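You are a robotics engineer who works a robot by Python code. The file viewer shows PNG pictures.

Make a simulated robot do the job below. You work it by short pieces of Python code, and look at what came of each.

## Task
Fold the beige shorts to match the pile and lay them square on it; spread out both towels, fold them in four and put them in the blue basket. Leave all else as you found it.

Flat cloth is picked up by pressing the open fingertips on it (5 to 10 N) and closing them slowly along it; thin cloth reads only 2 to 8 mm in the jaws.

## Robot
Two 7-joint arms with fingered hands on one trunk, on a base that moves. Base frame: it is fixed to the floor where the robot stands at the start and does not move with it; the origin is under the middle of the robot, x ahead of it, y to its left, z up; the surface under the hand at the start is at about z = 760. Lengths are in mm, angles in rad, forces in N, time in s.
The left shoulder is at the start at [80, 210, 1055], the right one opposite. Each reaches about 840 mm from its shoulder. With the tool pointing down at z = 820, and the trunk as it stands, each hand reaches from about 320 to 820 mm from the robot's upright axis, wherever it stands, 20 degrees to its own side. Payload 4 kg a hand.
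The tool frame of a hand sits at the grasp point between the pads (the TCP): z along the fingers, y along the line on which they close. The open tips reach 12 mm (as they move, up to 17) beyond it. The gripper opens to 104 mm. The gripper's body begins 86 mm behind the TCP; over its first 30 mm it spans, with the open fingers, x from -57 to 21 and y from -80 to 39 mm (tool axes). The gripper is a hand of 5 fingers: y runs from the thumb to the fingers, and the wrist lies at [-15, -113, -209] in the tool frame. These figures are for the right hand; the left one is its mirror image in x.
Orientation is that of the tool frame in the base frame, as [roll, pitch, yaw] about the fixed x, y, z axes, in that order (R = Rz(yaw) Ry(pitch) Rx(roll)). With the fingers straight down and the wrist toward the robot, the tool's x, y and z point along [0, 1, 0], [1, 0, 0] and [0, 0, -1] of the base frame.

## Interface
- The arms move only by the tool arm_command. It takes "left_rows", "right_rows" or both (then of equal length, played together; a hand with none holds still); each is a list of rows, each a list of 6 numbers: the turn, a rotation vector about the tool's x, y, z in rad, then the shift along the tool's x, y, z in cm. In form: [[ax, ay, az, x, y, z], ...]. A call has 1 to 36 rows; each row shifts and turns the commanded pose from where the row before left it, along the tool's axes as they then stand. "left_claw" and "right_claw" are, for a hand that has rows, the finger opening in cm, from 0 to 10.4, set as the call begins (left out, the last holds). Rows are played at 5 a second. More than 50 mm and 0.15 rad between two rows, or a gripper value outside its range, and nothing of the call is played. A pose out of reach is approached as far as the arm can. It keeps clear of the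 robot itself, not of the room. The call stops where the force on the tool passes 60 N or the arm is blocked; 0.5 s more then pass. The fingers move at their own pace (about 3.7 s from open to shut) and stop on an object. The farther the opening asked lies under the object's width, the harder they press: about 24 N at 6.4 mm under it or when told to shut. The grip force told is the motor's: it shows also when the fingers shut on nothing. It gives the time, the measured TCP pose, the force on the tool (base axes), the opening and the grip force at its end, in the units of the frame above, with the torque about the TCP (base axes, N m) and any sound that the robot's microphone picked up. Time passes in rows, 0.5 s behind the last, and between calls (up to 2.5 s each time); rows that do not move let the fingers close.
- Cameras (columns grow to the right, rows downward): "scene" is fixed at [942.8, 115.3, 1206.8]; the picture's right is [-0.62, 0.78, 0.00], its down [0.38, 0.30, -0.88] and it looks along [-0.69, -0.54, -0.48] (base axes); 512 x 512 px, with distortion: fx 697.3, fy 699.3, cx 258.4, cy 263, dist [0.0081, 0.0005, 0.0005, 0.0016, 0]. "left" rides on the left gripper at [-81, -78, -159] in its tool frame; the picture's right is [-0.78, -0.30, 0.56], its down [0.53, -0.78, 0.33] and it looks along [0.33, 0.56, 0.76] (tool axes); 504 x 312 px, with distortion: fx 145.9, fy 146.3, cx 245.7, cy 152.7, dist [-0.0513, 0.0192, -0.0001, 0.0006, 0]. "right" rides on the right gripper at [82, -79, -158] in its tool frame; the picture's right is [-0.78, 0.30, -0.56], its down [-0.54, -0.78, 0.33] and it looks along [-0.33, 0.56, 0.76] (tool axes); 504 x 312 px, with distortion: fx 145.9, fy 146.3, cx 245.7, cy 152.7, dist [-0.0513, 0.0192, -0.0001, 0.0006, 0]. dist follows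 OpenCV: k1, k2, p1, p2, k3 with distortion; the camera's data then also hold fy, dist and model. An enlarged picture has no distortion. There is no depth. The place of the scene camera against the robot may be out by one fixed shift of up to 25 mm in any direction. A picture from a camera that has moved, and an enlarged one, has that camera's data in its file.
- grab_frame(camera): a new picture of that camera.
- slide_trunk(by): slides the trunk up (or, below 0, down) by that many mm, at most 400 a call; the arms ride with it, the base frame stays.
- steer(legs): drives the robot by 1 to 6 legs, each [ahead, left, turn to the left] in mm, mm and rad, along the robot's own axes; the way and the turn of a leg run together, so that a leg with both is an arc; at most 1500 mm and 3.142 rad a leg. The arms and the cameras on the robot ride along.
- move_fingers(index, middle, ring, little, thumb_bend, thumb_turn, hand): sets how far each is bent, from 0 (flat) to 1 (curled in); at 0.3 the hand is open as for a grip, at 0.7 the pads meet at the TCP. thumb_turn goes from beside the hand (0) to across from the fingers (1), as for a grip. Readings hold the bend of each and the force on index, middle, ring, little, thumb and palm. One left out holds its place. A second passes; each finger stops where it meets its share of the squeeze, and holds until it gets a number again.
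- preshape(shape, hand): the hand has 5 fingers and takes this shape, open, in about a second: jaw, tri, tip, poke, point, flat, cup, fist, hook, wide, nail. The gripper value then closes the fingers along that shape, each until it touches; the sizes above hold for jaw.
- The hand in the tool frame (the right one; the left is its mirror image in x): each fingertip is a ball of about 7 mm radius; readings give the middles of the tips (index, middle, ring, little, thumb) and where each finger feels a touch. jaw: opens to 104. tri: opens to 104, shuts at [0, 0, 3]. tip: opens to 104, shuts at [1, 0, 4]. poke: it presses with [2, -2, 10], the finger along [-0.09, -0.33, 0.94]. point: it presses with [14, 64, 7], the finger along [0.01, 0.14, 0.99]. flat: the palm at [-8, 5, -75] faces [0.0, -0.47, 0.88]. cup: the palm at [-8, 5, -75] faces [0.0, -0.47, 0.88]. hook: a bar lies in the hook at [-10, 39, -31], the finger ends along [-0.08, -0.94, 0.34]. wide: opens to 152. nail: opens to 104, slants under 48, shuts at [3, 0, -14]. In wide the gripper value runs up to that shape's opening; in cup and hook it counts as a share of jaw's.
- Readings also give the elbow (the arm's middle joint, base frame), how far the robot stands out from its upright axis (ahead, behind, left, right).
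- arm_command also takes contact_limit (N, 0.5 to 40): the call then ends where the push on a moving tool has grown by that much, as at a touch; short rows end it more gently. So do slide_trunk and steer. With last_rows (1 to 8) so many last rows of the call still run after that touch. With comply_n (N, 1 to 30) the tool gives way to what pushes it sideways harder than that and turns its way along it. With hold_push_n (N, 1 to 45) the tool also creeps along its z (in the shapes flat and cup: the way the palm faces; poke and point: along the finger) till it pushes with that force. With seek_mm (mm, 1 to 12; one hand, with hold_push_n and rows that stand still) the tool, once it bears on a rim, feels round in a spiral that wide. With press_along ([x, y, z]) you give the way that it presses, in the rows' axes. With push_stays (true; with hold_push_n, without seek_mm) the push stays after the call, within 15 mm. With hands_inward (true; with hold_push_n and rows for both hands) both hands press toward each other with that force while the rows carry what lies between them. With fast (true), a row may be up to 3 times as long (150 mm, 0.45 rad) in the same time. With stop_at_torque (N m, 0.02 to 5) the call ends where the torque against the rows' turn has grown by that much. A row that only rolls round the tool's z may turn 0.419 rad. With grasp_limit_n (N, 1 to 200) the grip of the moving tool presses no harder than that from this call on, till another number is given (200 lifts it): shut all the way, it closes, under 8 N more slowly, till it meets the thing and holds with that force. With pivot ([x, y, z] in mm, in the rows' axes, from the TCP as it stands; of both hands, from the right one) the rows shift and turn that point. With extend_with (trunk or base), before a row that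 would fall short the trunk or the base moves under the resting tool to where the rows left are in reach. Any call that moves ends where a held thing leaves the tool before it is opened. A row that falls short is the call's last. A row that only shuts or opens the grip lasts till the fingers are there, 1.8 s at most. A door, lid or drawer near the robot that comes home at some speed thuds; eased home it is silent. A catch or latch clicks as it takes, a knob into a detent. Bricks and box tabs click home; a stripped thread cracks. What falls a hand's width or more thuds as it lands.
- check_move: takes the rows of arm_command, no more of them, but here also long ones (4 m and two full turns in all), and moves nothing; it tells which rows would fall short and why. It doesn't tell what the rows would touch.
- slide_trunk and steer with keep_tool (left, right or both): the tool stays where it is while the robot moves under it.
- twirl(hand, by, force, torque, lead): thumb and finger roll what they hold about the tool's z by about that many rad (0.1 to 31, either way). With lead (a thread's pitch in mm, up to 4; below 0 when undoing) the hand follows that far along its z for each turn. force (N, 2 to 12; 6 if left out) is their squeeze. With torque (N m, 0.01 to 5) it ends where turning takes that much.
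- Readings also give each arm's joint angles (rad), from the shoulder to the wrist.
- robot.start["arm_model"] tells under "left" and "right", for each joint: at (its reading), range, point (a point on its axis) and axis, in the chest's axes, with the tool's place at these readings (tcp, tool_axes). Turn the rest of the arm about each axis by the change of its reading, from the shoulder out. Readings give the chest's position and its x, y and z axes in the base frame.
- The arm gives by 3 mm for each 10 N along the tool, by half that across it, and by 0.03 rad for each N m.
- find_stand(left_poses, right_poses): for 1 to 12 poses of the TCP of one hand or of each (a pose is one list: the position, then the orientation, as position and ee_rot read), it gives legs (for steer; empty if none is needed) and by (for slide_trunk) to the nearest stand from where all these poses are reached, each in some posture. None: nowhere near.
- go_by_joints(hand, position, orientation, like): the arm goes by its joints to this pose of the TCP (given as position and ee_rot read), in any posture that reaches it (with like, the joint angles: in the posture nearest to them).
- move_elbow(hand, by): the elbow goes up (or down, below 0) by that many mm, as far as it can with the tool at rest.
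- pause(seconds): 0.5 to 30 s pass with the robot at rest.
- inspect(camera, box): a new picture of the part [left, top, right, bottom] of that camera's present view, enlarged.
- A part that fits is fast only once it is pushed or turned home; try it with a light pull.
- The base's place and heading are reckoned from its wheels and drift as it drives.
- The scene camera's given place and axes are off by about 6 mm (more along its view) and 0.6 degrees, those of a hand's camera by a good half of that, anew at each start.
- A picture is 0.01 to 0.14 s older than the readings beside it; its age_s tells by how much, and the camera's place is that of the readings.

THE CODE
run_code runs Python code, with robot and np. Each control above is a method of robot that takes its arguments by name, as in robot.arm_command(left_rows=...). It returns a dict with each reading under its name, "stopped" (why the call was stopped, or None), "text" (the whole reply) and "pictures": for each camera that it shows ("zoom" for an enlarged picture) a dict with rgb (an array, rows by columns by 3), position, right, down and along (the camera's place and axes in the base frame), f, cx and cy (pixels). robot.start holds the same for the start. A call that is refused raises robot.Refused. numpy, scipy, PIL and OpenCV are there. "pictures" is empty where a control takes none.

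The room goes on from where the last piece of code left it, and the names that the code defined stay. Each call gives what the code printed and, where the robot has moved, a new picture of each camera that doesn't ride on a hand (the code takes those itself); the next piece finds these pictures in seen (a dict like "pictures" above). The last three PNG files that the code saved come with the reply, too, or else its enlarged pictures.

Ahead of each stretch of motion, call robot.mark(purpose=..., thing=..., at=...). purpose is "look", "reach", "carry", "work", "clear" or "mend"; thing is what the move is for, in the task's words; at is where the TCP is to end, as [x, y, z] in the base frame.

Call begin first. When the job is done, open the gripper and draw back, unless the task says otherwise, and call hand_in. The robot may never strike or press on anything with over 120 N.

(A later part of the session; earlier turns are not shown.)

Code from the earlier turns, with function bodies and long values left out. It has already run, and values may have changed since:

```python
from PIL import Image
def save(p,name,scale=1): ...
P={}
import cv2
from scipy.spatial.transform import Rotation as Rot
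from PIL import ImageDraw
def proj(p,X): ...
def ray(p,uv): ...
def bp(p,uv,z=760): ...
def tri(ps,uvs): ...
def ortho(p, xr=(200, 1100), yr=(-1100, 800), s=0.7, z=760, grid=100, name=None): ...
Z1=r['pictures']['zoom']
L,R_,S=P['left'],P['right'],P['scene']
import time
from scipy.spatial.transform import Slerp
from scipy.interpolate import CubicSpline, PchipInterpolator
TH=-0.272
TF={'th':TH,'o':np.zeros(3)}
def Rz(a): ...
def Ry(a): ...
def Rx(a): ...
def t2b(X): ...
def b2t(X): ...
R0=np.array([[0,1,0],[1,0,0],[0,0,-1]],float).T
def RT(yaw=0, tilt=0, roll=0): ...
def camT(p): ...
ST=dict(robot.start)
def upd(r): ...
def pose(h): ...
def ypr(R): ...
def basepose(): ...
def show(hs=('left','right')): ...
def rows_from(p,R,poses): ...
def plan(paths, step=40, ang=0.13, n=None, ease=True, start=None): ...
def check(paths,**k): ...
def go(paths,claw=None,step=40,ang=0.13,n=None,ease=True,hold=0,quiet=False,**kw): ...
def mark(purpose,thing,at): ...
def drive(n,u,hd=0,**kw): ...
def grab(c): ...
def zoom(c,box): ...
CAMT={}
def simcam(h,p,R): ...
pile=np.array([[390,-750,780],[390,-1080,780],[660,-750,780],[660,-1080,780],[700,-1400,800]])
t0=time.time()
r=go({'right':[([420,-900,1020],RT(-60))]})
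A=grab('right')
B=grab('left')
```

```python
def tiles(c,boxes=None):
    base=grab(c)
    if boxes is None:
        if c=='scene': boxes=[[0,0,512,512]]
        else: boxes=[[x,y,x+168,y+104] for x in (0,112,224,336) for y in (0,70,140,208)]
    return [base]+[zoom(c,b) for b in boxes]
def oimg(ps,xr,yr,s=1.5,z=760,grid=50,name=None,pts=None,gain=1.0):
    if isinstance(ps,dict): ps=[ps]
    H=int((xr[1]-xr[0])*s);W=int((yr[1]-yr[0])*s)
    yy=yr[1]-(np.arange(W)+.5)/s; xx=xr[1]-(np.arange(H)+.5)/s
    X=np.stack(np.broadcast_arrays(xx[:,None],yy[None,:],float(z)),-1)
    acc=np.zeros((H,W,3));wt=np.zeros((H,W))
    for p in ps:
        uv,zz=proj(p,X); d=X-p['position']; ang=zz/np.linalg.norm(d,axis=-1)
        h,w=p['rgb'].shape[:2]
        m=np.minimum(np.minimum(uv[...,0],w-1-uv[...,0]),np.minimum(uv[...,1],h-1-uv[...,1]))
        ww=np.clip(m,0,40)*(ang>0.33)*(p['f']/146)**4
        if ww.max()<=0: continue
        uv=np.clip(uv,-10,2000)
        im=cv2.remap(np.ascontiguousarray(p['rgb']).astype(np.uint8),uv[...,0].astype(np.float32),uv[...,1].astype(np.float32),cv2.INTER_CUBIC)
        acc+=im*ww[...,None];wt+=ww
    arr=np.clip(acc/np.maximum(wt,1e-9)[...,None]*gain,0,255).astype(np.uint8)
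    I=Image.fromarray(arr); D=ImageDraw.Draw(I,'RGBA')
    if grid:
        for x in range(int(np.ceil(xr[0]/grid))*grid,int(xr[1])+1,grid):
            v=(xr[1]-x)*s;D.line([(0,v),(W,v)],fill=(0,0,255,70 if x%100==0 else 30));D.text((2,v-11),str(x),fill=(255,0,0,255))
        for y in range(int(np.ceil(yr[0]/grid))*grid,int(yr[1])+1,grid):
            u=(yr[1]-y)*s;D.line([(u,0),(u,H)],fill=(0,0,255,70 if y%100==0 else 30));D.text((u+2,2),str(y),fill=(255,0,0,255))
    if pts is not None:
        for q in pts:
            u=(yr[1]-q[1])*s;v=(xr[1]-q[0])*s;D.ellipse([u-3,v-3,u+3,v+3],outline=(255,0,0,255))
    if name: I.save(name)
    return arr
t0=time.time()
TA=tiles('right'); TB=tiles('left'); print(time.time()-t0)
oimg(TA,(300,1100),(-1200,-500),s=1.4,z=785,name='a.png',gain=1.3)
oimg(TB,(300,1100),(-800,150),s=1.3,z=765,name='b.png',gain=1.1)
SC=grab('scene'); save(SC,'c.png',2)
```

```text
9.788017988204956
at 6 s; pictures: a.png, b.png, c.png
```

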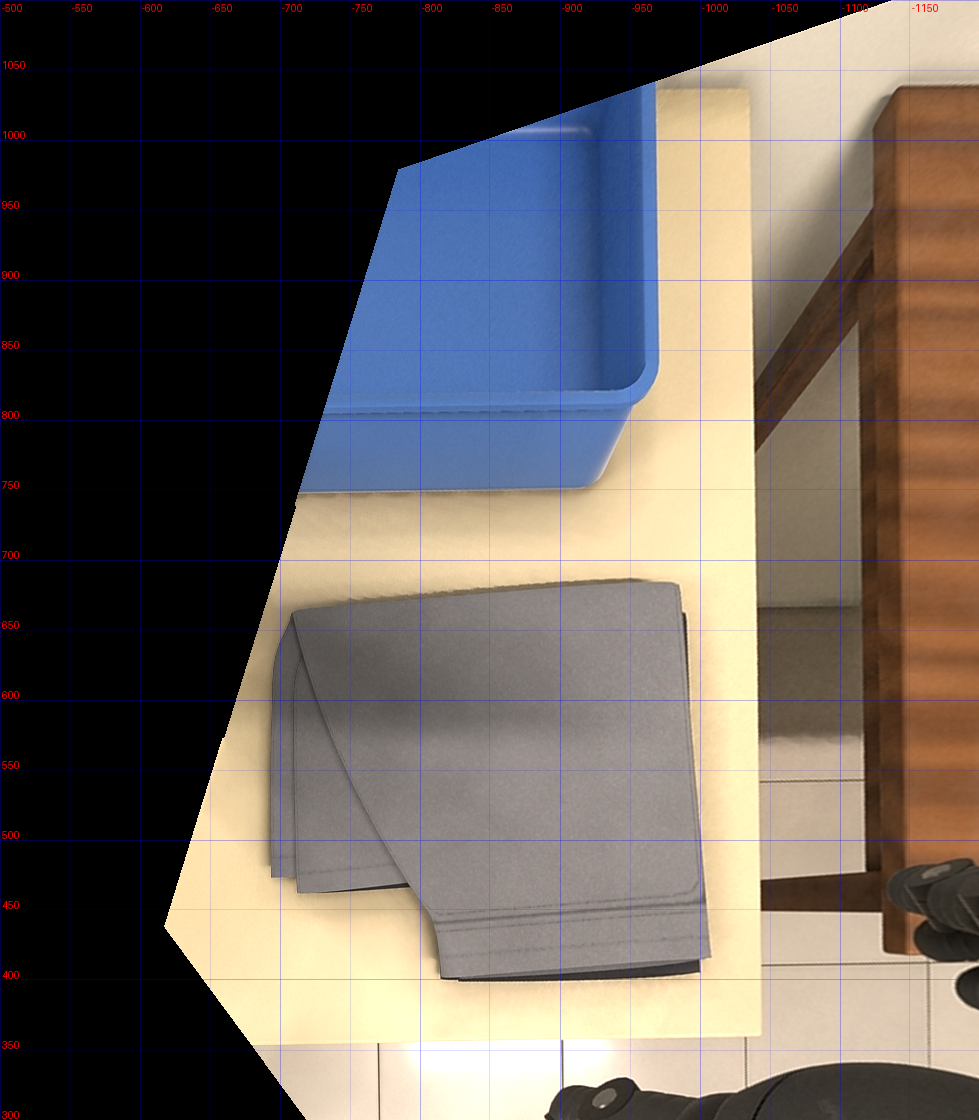

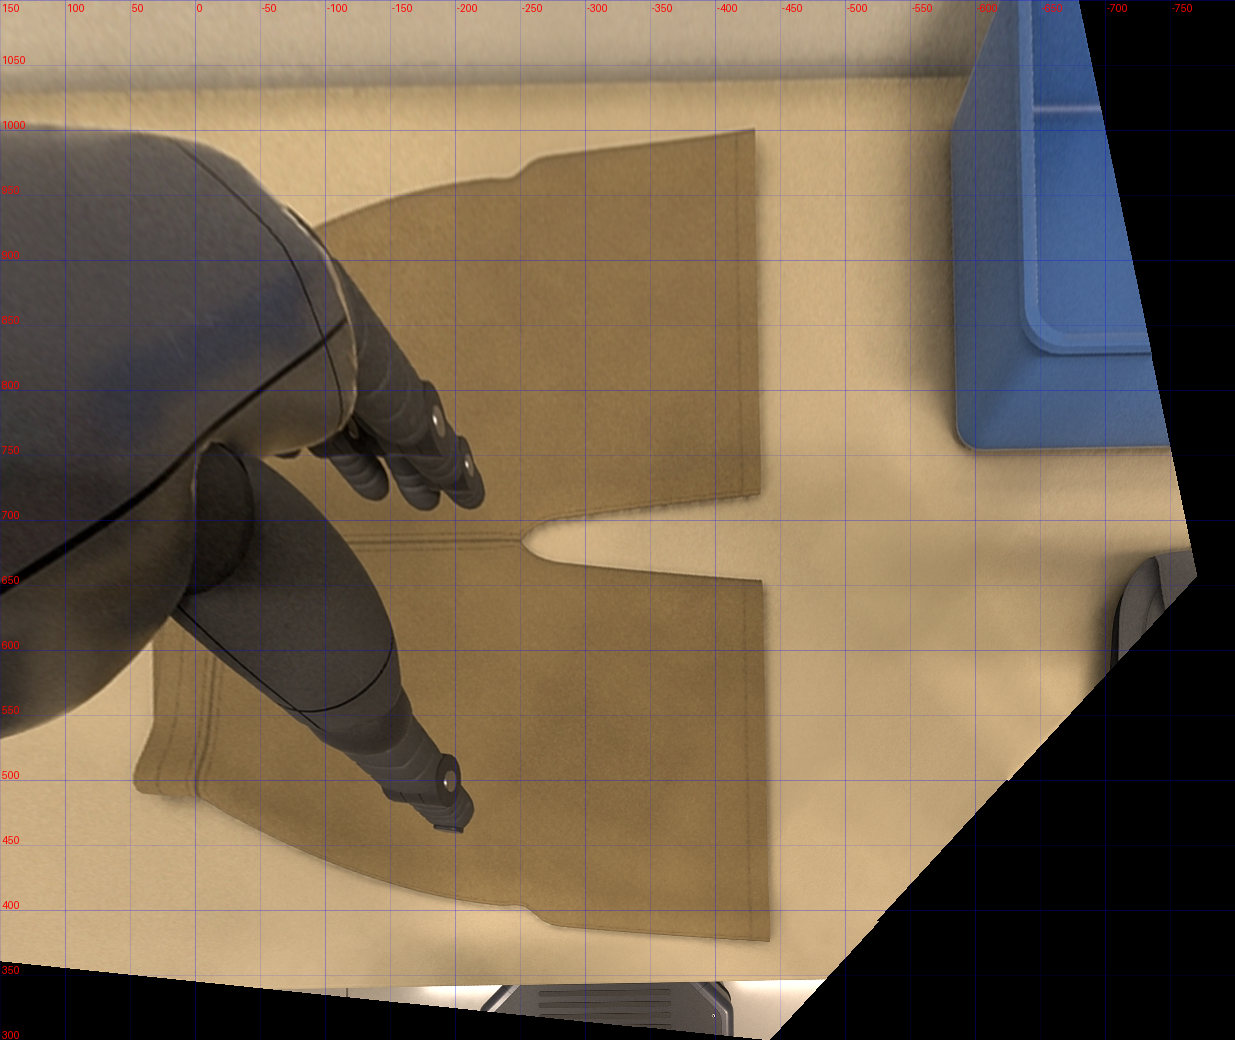

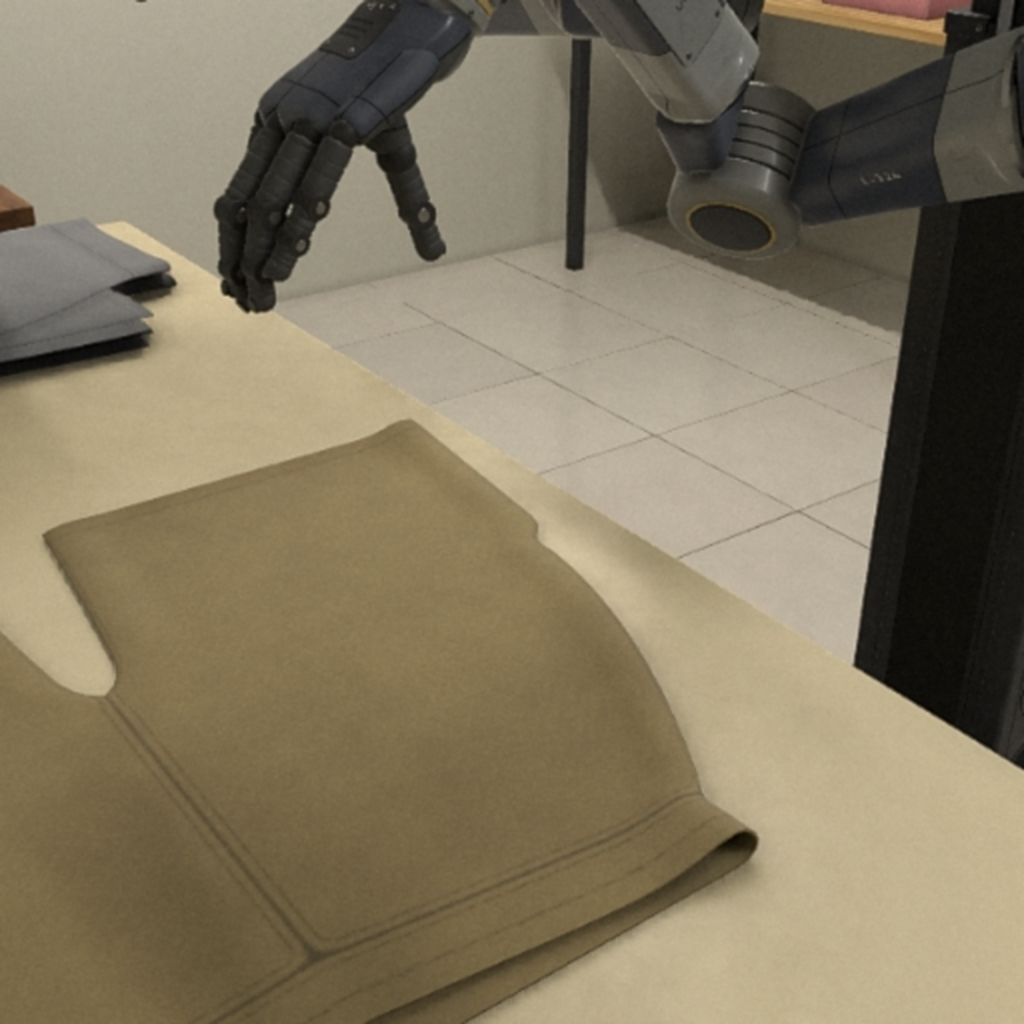

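```python
for uv in [(857,665),(887,680),(997,745),(922,210),(958,210)]:
    d=ray(SC,np.array([uv])/2)[0]; o=SC['position']
    print(uv,[ (du,round(o[0]+d[0]*((-234+du-o[1])/d[1])-52)) for du in (-90,-60,-30,0,30,60)])
Zc=zoom('scene',[400,80,512,400]); save(dict(rgb=np.clip(Zc['rgb']*3.,0,255)),'a.png',1.6)
def stand(l=None,r=None):
    f=lambda L:[list(map(float,t2b(p)))+list(map(float,Rot.from_matrix(Rz(TF['th'])@R).as_euler('xyz'))) for p,R in L]
    a={}
    if l: a['left_poses']=f(l)
    if r: a['right_poses']=f(r)
    x=robot.find_stand(**a); print(x['text'][:400]); return x
x=stand([([870,10,772],RT(0))],[([985,-395,772],RT(0))])
x=stand([([870,10,772],RT(0)),([500,10,790],RT(0,30))],[([985,-395,772],RT(0)),([390,-395,790],RT(0,30))])
x=stand([([500,10,790],RT(0,30))],[([390,-395,790],RT(0,30))])
oimg(camT(P['left']),(300,1100),(-450,500),s=1.2,z=765,name='b.png')
```

```text
(857, 665) [(-90, -70), (-60, -31), (-30, 8), (0, 47), (30, 86), (60, 125)]
(887, 680) [(-90, -119), (-60, -78), (-30, -37), (0, 4), (30, 46), (60, 87)]
(997, 745) [(-90, -332), (-60, -281), (-30, -231), (0, -181), (30, -130), (60, -80)]
(922, 210) [(-90, -72), (-60, -33), (-30, 6), (0, 45), (30, 85), (60, 124)]
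(958, 210) [(-90, -117), (-60, -76), (-30, -35), (0, 6), (30, 47), (60, 88)]
legs: [[300.0, 0.0, 0.0]]
by: 0.0
legs: [[300.0, 0.0, 0.0]]
by: 0.0
legs: []
by: 100.0
at 6 s; pictures: scene, a.png, b.png
```

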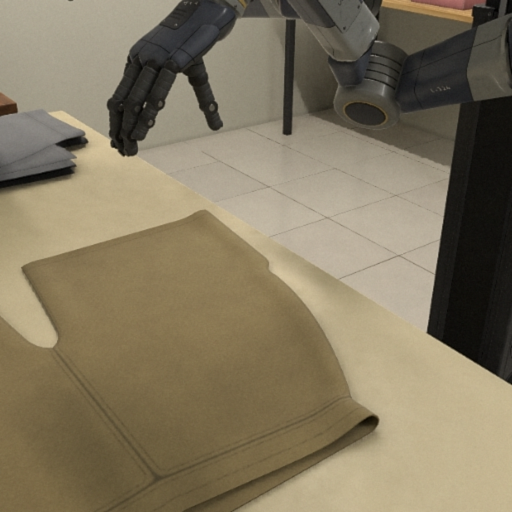

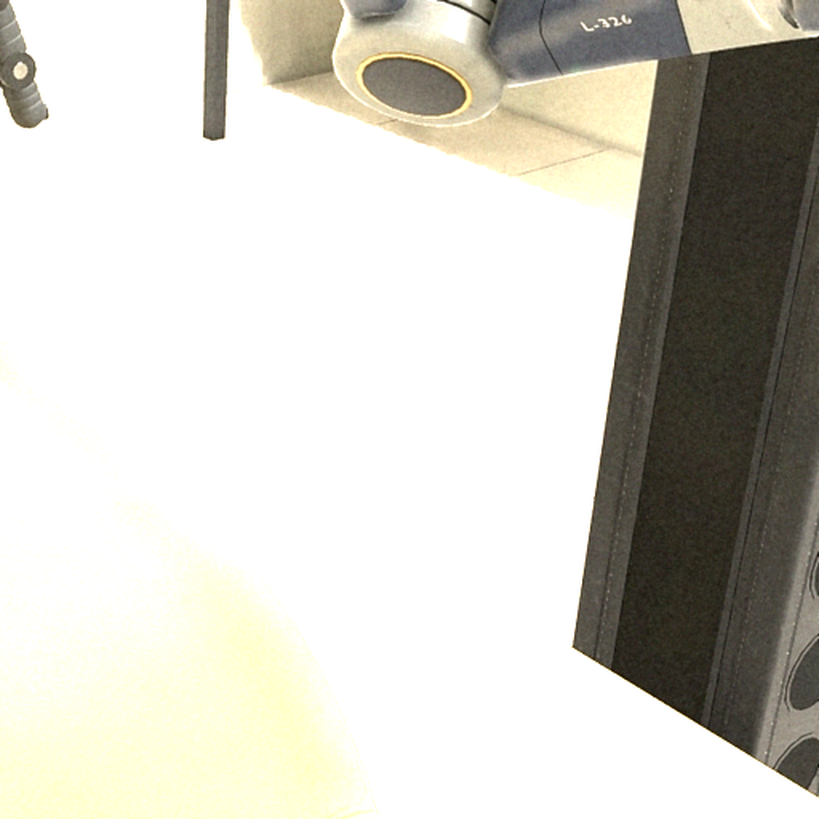

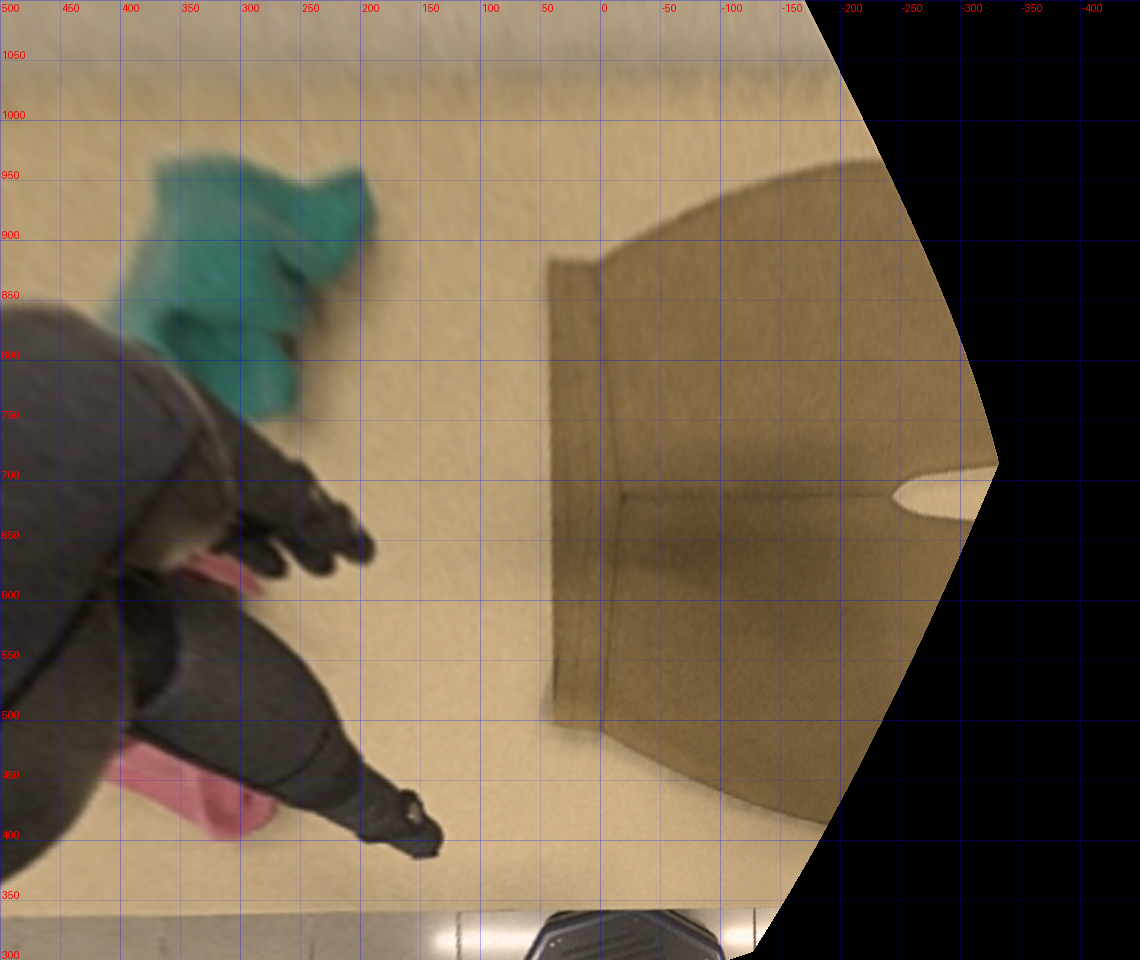

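```python
mark('reach','beige shorts',[965,-395,840])
r=drive(225,-200,0)
print(r['text'][-300:])
pth={'left':[([800,-60,900],RT(0)),([858,2,840],RT(0))],'right':[([850,-520,930],RT(-18)),([965,-395,840],RT(0))]}
check(pth)
```

```text
leg [ 1.72733e+02  3.32700e+01 -1.10000e-02]
t 7.8 stopped None base [ 223. -203.] -0.1 chest z 1054.4
  left [ 686.9 -257.1  956.7] [-0.3 -0.1  0.1] F [0.5 1.6 1.2] w 103.6 gf 0.1 [0.0, 0.0, 0.0, 0.0, 0.0, 0.0] elb [ 361. -269.  955.]
  right [ 581.7 -870.1 1020.8] [-60.8   0.1   0.1] F [-0.5  0.9  1. ] w 103.6 gf 0.1 [0.1, 0.1, 0.0, 0.1, 0.1, 0.0] elb [ 306. -710. 1022.]

right_elbow: [104.0, -766.0, 1022.0]
trunk travel left (down, up): [-430.0, 410.0]
robot x, y, heading: [159.9, -255.8, -0.274]
stands out: [540.0, 270.0, 290.0, 750.0]
chest position: [163.1, -256.1, 1054.4]
chest axes: [[0.9614, -0.2753, -0.0015], [0.2753, 0.9613, 0.0025], [0.0008, -0.0028, 1.0]]
18 rows: every row is in reach
left fingertips at the last pose, as now bent (base frame): [[881.0, -249.0, 838.0], [886.0, -233.0, 837.0], [892.0, -217.0, 841.0], [893.0, -201.0, 860.0], [770.0, -212.0, 838.0]]
right fingertips at the last pose, as now bent (base frame): [[881.0, -649.0, 837.0], [877.0, -666.0, 836.0], [873.0, -682.0, 840.0], [867.0, -696.0, 859.0], [767.0, -624.0, 838.0]]
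at 8 s; pictures: scene
```

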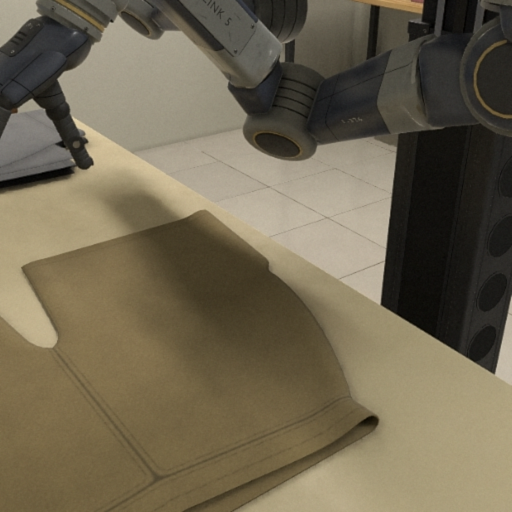

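```python
TA2=tiles('right')
oimg(TA2,(300,1150),(-1100,-400),s=1.2,z=785,name='c.png',gain=1.2)
mark('reach','beige shorts',[965,-395,840])
r=go(pth,claw={'left':5.6,'right':5.6})
print(ST['left_fingertips'],ST['right_fingertips'])
TL=tiles('left');TR=tiles('right')
oimg(TL,(650,1050),(-250,200),s=2,z=764,name='a.png')
oimg(TR,(700,1100),(-550,-100),s=2,z=764,name='b.png')
```

```text
t 12.6 stopped None base [ 223. -203.] -0.1 chest z 1054.1
  left [857.7   3.1 839.7] [ 0.1  0.2 -0.1] F [ 1.2 -0.6  0.4] w 54.6 gf 0.0 [0.1, 0.1, 0.1, 0.0, 0.0, 0.0] elb [ 526. -163.  944.]
  right [ 964.9 -395.2  839.9] [ 0.2 -0.2  0.1] F [-1.6 -0.3  0. ] w 55.2 gf 0.0 [0.1, 0.0, 0.0, 0.0, 0.0, 0.1] elb [ 575. -517.  984.]
[[-6.5, 35.4, 3.4], [10.8, 35.1, 4.6], [27.2, 34.9, 0.2], [43.3, 37.1, -12.2], [0.5, -35.0, 3.8]] [[6.7, 34.2, 3.9], [-11.3, 35.4, 4.0], [-27.5, 36.1, -0.2], [-42.6, 37.9, -12.3], [-0.9, -34.2, 3.2]]
at 13 s; pictures: scene, c.png, a.png, b.png
```

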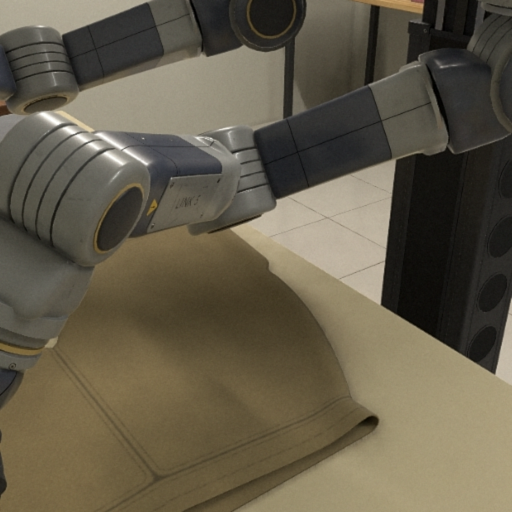

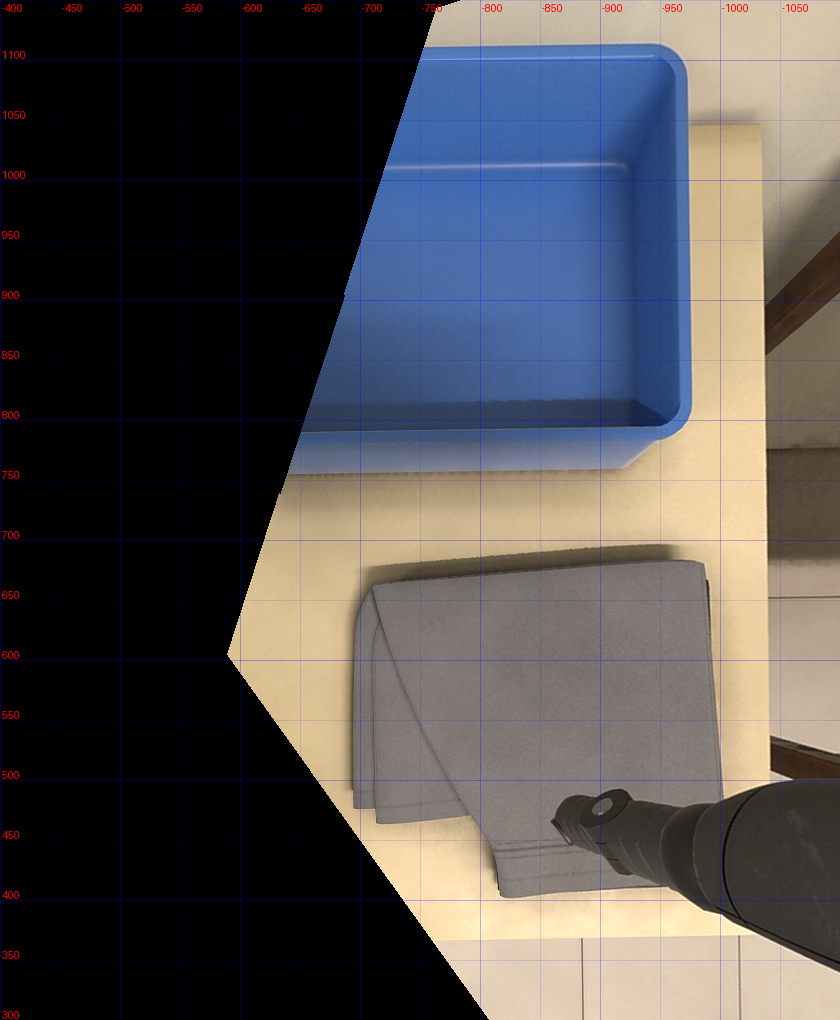

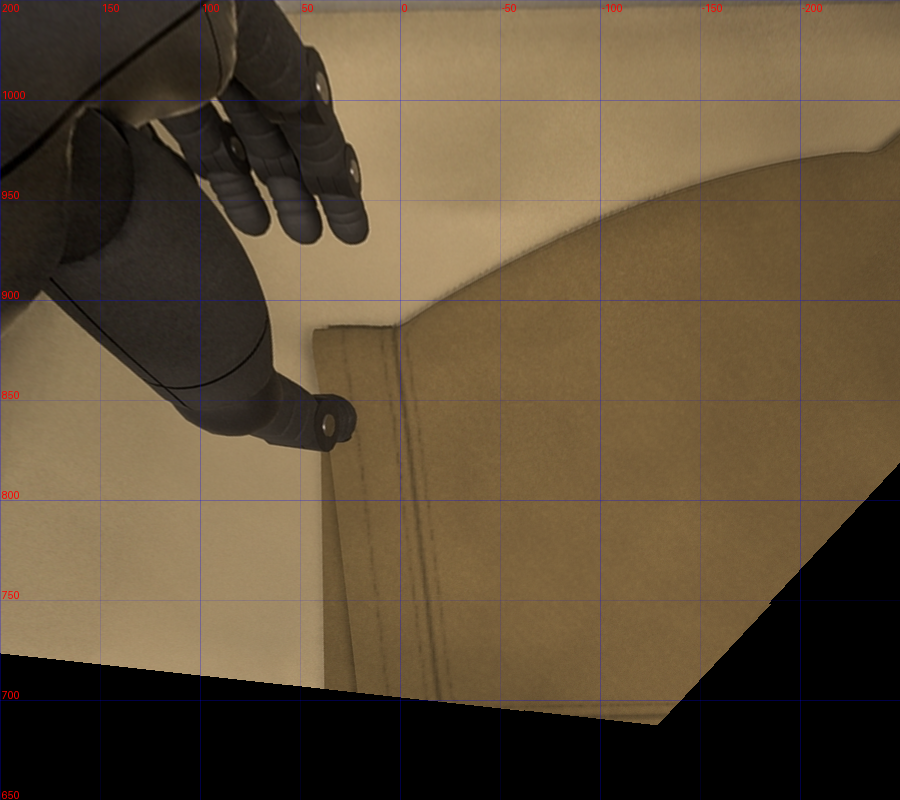

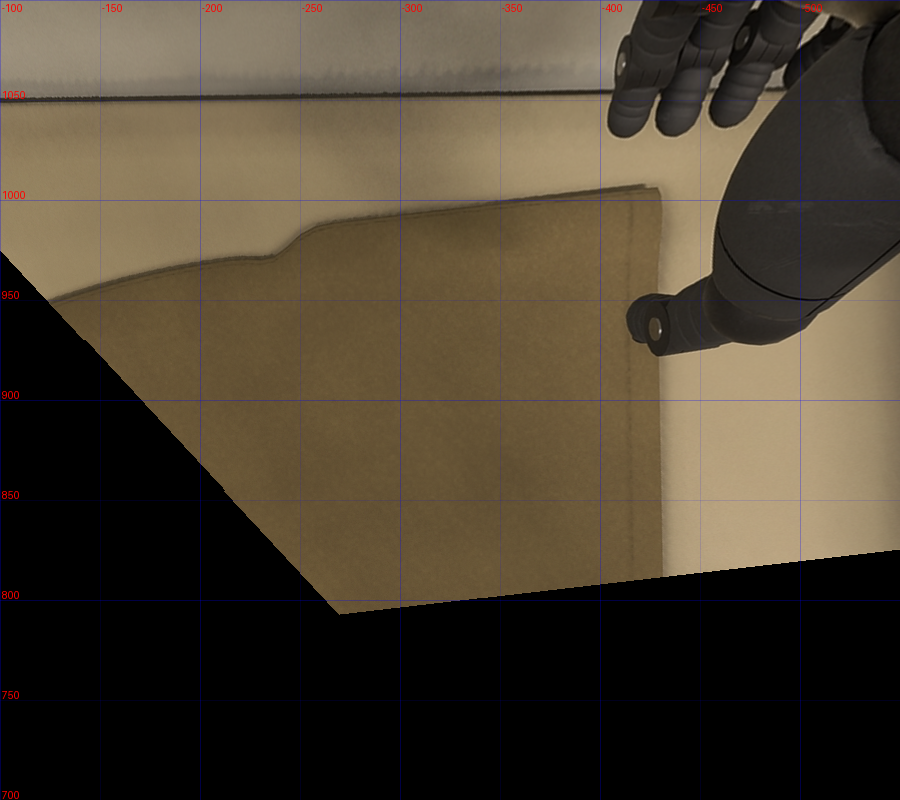

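```python
Z6=[0.]*6
def press(hs,f=7,n=3,**kw):
    r=upd(robot.arm_command(**{h+'_rows':[Z6]*n for h in hs},hold_push_n=f,**kw)); show(hs); return r
def pinch(hs,f=7,n=4,w=0,**kw):
    a={h+'_rows':[Z6]*n for h in hs}; a.update({h+'_claw':w for h in hs})
    r=upd(robot.arm_command(**a,hold_push_n=f,**kw)); show(hs); return r
def look(c,box=None,name=None,sc=2,gain=1):
    q=zoom(c,box) if box else grab(c)
    save(dict(rgb=np.clip(q['rgb']*float(gain),0,255)),name or (c+'.png'),sc); return q
mark('reach','beige shorts',[963,-395,773])
r=go({'left':[([847,4,782],RT(0))],'right':[([963,-395,782],RT(0))]},step=25)
r=press(('left','right'),7); print(r['text'][:200])
r=pinch(('left','right'),7,n=6)
print(ST['left_fingertips'],ST['right_fingertips'])
look('left',[170,90,350,230]);look('right',[170,90,350,230]);
```

```text
t 13.9 stopped None base [ 223. -203.] -0.1 chest z 1054.0
  left [846.7   4.1 782.1] [ 0.1 -0.3  0.2] F [ 2.1 -1.4  1. ] w 54.6 gf 0.0 [0.0, 0.0, 0.1, 0.0, 0.1, 0.0] elb [ 506. -162.  909.]
  right [ 963.8 -395.1  781.5] [ 0.1  0.2 -0.2] F [ 0.4  0.6 -0.8] w 55.2 gf 0.1 [0.0, 0.0, 0.0, 0.1, 0.0, 0.0] elb [ 568. -516.  958.]
t 15.0 stopped None base [ 223. -203.] -0.1 chest z 1054.0
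  left [846.5   4.  777.4] [ 0.1 -0.3  0.2] F [ 2.3 -1.1  0.5] w 54.6 gf 0.1 [0.1, 0.1, 0.0, 0.0, 0.0, 0.1] elb [ 505. -161.  907.]
  right [ 963.1 -395.1  773.5] [ 0.1  0.2 -0.2] F [-0.1  0.8  0.5] w 55.2 gf 0.0 [0.0, 0.0, 0.1, 0.0, 0.0, 0.0] elb [ 566. -516.  954.]
time: 15.0
left_position: [816.4, -223.6, 777.4]
left_ee_rot: [-3.136, -0.003, 1.3]
left_force: [1.9, -1.7, 0.5]
left_mean force: [1.8, -1.45, 1.0]
left_ft_torque: [0.33, 0.4, 0.01]
left_gripper_width
t 18.9 stopped None base [ 223. -203.] -0.1 chest z 1054.1
  left [846.4   3.  774.8] [ 0.1 -0.1  0.1] F [ 0.2 -3.7  7.1] w 0.0 gf 24.0 [0.0, 0.0, 0.1, 0.0, 0.0, 0.0] elb [ 504. -161.  905.]
  right [ 962.8 -393.9  772.4] [ 0.2  0.3 -0. ] F [-4.   0.   7.2] w 0.0 gf 24.0 [0.0, 0.0, 0.0, 0.0, 0.0, 0.0] elb [ 567. -514.  953.]
[[-7.1, 4.1, 5.4], [11.5, 3.1, 3.7], [28.3, 0.0, 0.1], [43.2, 2.4, -12.7], [-0.6, -12.6, 3.3]] [[6.2, 2.2, 3.7], [-11.9, -1.3, 3.1], [-27.5, 0.0, 0.3], [-43.2, 2.6, -11.6], [1.8, -15.7, 2.1]]
at 19 s; pictures: scene, left.png, right.png
```

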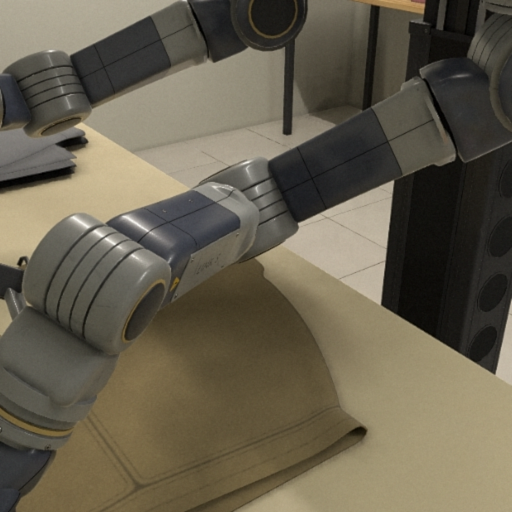

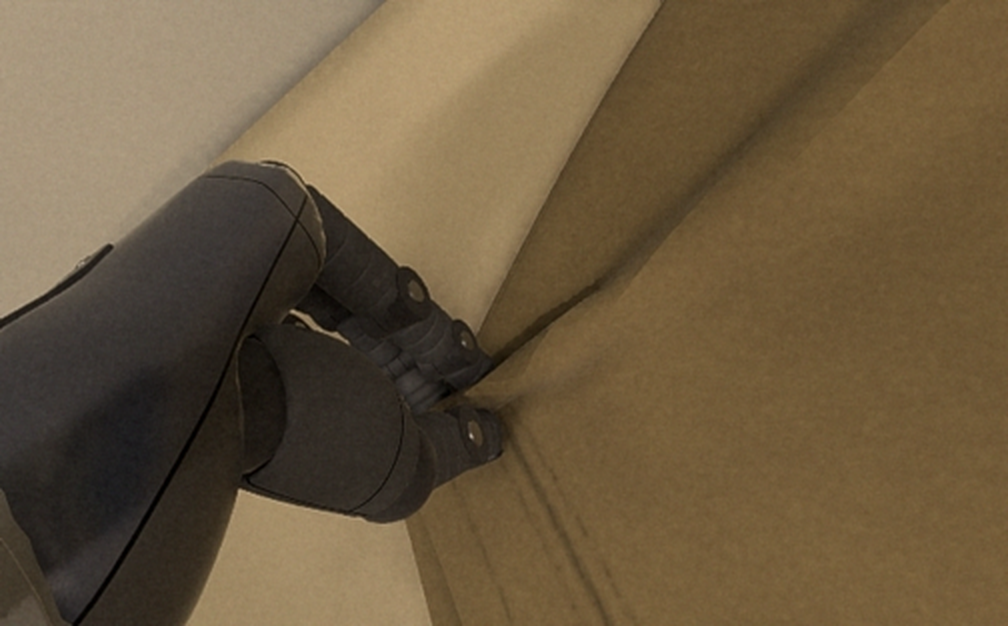

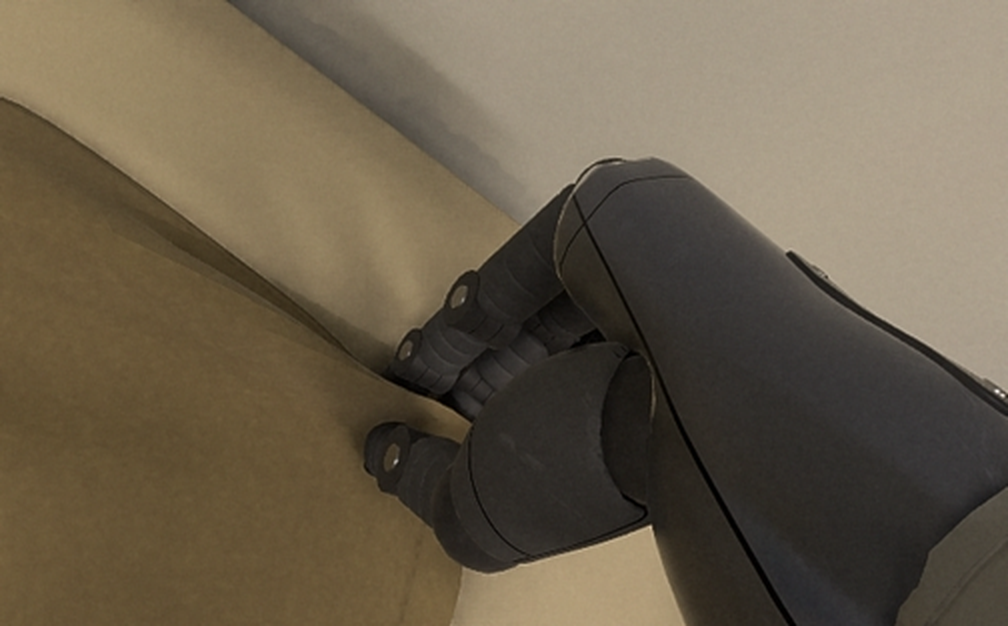

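```python
mark('work','beige shorts',[870,-394,920])
r=go({'left':[([838,3,812],RT(0)),([795,3,870],RT(0,5))],'right':[([950,-394,818],RT(0)),([870,-394,920],RT(0,5))]},step=25)
look('left');look('right');
```

```text
t 21.3 stopped None base [ 223. -203.] -0.1 chest z 1054.6
  left [795.    3.7 866.7] [-0.1  4.7  0.1] F [ 2.  -2.3  0.3] w 0.0 gf 24.3 [0.0, 0.0, 0.0, 0.0, 0.0, 0.0] elb [ 494. -185.  923.]
  right [ 870.2 -394.6  916. ] [-0.1  4.8  0.2] F [-1.7  1.8  1.2] w 0.0 gf 24.0 [0.0, 0.0, 0.1, 0.0, 0.0, 0.1] elb [ 535. -584.  976.]
at 22 s; pictures: scene, left.png, right.png
```

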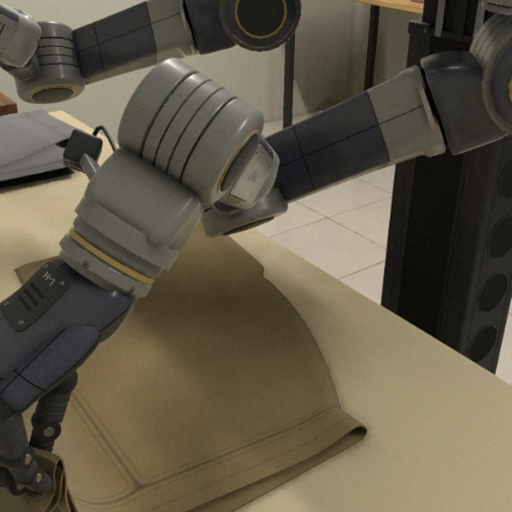

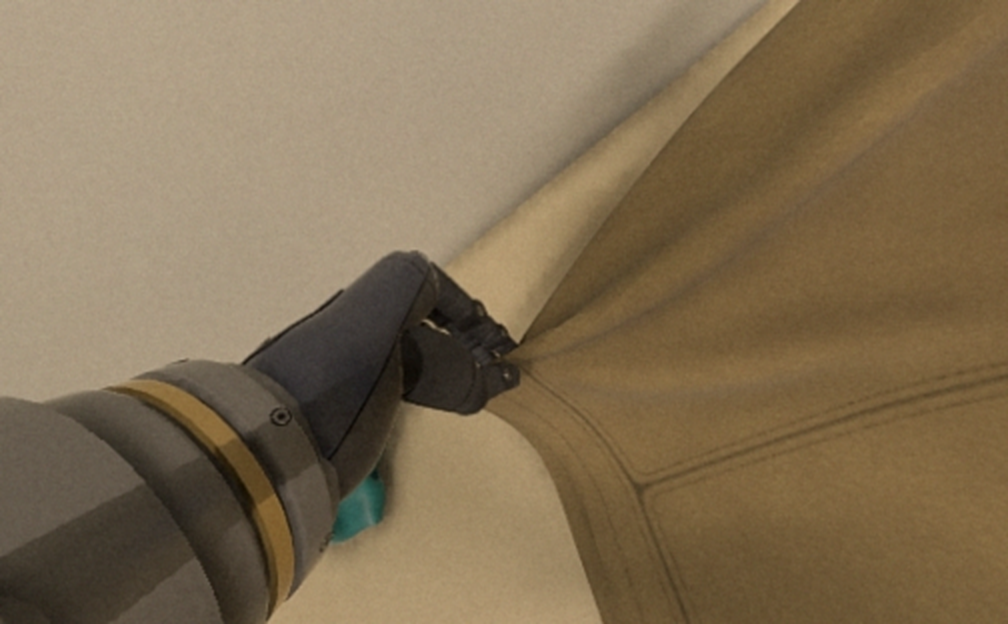

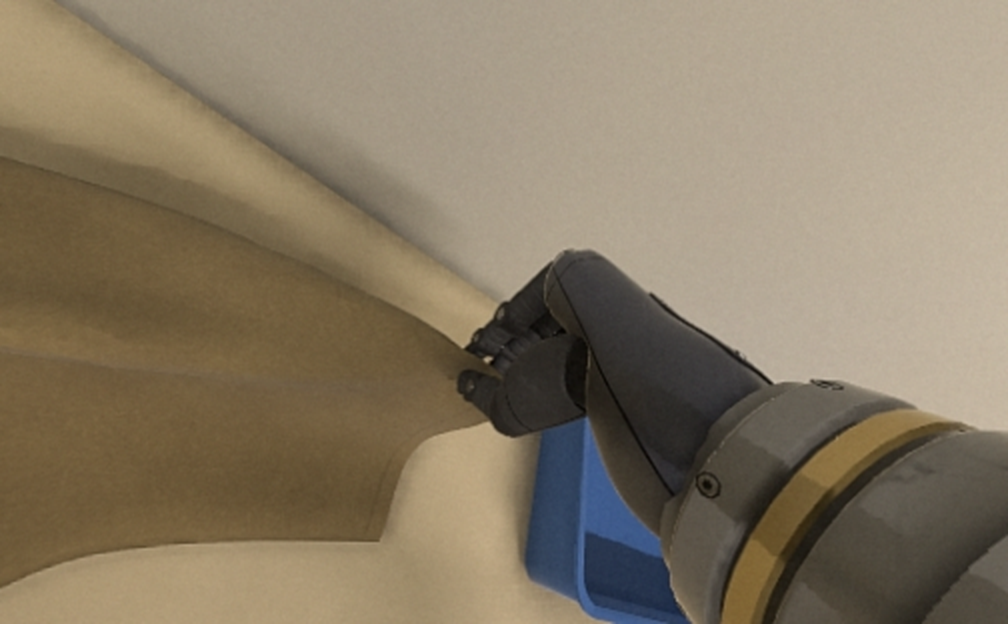

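```python
for back in (200,260):
  for tilt in (20,35,50):
    print(back,tilt); check({'left':[([620+back,3,880],RT(0,20)),([520+back,3,790],RT(0,tilt))],'right':[([650+back,-394,950],RT(0,20)),([410+back,-394,790],RT(0,tilt))]})
SC=tiles('scene',[[0,200,312,512],[200,200,512,512]])
oimg(SC,(300,900),(-550,150),s=1.5,z=764,name='a.png')
```

```text
200 20
14 rows: every row is in reach
left fingertips at the last pose, as now bent (base frame): [[698.0, -199.0, 786.0], [704.0, -181.0, 787.0], [702.0, -163.0, 789.0], [704.0, -148.0, 801.0], [685.0, -189.0, 782.0]]
right fingertips at the last pose, as now bent (base frame): [[488.0, -538.0, 786.0], [480.0, -554.0, 786.0], [476.0, -569.0, 788.0], [469.0, -584.0, 801.0], [471.0, -538.0, 782.0]]
200 35
14 rows: every row is in reach
left fingertips at the last pose, as now bent (base frame): [[699.0, -199.0, 788.0], [704.0, -182.0, 789.0], [702.0, -163.0, 789.0], [701.0, -148.0, 800.0], [687.0, -189.0, 779.0]]
right fingertips at the last pose, as now bent (base frame): [[488.0, -538.0, 787.0], [480.0, -555.0, 786.0], [476.0, -569.0, 788.0], [466.0, -583.0, 800.0], [473.0, -538.0, 779.0]]
200 50
14 rows: every row is in reach
left fingertips at the last pose, as now bent (base frame): [[699.0, -199.0, 789.0], [704.0, -182.0, 791.0], [703.0, -163.0, 789.0], [699.0, -147.0, 798.0], [690.0, -190.0, 778.0]]
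right fingertips at the last pose, as now bent (base frame): [[489.0, -538.0, 788.0], [481.0, -555.0, 786.0], [476.0, -569.0, 788.0], [463.0, -582.0, 798.0], [476.0, -539.0, 777.0]]
260 20
17 rows: every row is in reach
left fingertips at the last pose, as now bent (base frame): [[756.0, -215.0, 787.0], [762.0, -198.0, 788.0], [760.0, -180.0, 790.0], [762.0, -164.0, 802.0], [743.0, -205.0, 782.0]]
right fingertips at the last pose, as now bent (base frame): [[545.0, -554.0, 786.0], [537.0, -571.0, 786.0], [534.0, -585.0, 788.0], [527.0, -600.0, 801.0], [529.0, -554.0, 782.0]]
260 35
17 rows: every row is in reach
left fingertips at the last pose, as now bent (base frame): [[757.0, -215.0, 788.0], [762.0, -198.0, 789.0], [760.0, -180.0, 790.0], [759.0, -164.0, 801.0], [745.0, -205.0, 780.0]]
right fingertips at the last pose, as now bent (base frame): [[546.0, -554.0, 787.0], [538.0, -571.0, 786.0], [534.0, -585.0, 789.0], [524.0, -599.0, 801.0], [531.0, -554.0, 780.0]]
260 50
17 rows: every row is in reach
left fingertips at the last pose, as now bent (base frame): [[757.0, -215.0, 790.0], [762.0, -198.0, 791.0], [760.0, -180.0, 790.0], [757.0, -163.0, 799.0], [748.0, -206.0, 778.0]]
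right fingertips at the last pose, as now bent (base frame): [[546.0, -555.0, 788.0], [539.0, -571.0, 787.0], [534.0, -585.0, 789.0], [521.0, -598.0, 799.0], [534.0, -555.0, 777.0]]
at 22 s; pictures: scene, a.png
```

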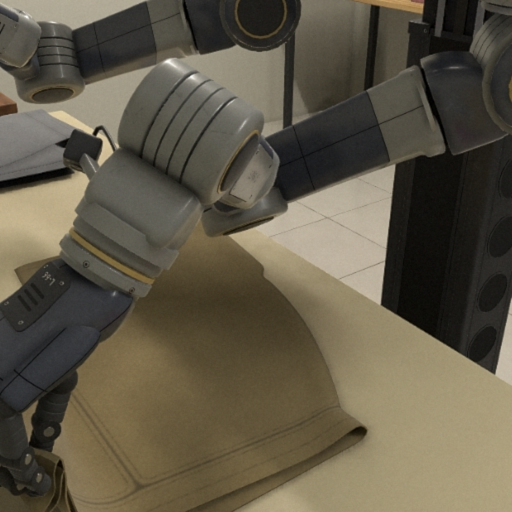

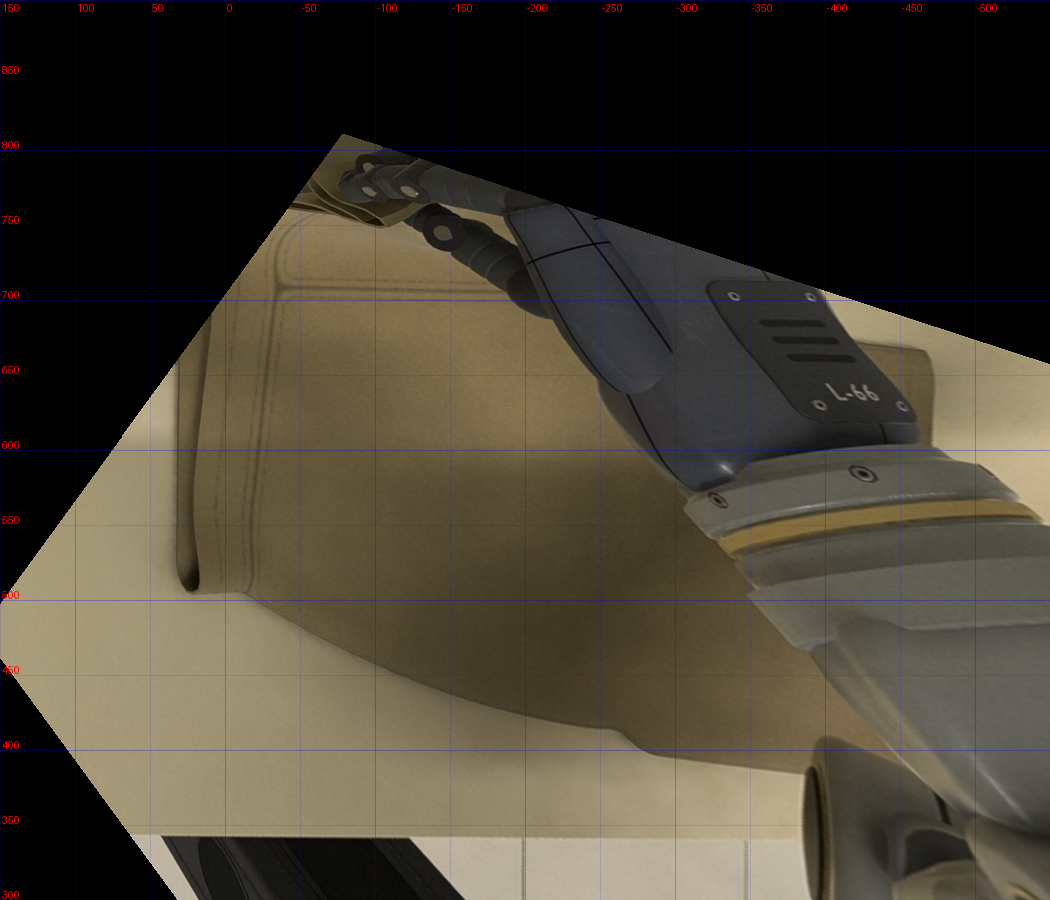

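```python
mark('work','beige shorts',[470,-394,850])
r=go({'left':[([785,3,890],RT(0,15))],'right':[([820,-394,975],RT(0,15))]},step=30)
r=drive(55,-203,0)
r=go({'left':[([570,3,835],RT(0,40))],'right':[([560,-394,935],RT(0,28)),([480,-394,860],RT(0,40))][1:]},step=30)
look('left');look('right');
```

```text
t 23.0 stopped None base [ 223. -203.] -0.1 chest z 1053.9
  left [785.7   2.9 889.9] [-0.1 14.9  0.1] F [-0.3 -2.4 -0.6] w 0.0 gf 24.5 [0.1, 0.0, 0.0, 0.1, 0.0, 0.1] elb [ 473. -196.  912.]
  right [ 820.4 -394.1  974.2] [-0.1 15.  -0.2] F [-1.2  1.7  0.1] w 0.0 gf 23.8 [0.0, 0.0, 0.1, 0.0, 0.1, 0.0] elb [ 514. -610.  977.]
leg [-1.67745e+02  2.69000e-01  2.00000e-03]
t 25.2 stopped None base [  54. -197.] -0.4 chest z 1053.9
  left [616.7   5.3 890.2] [-0.1 15.3 -0.2] F [ 1.9 -1.3 -0.2] w 0.0 gf 23.7 [0.0, 0.0, 0.0, 0.0, 0.0, 0.1] elb [ 304. -194.  912.]
  right [ 652.2 -391.3  974.2] [-0.  15.  -0.3] F [-1.3 -1.7 -0.1] w 0.0 gf 24.0 [0.1, 0.1, 0.0, 0.0, 0.0, 0.0] elb [ 346. -608.  977.]
t 27.6 stopped None base [  54. -197.] -0.4 chest z 1054.1
  left [569.2   3.1 835.6] [-0.1 40.  -0.1] F [-0.4 -2.2  0.1] w 0.0 gf 24.0 [0.0, 0.0, 0.1, 0.0, 0.0, 0.0] elb [ 137. -162.  809.]
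  right [ 479.6 -393.7  860. ] [ 0.1 40.   0.3] F [-0.1 -0.5  0.5] w 0.0 gf 24.0 [0.1, 0.1, 0.0, 0.1, 0.0, 0.1] elb [  78. -636.  865.]
at 28 s; pictures: scene, left.png, right.png
```

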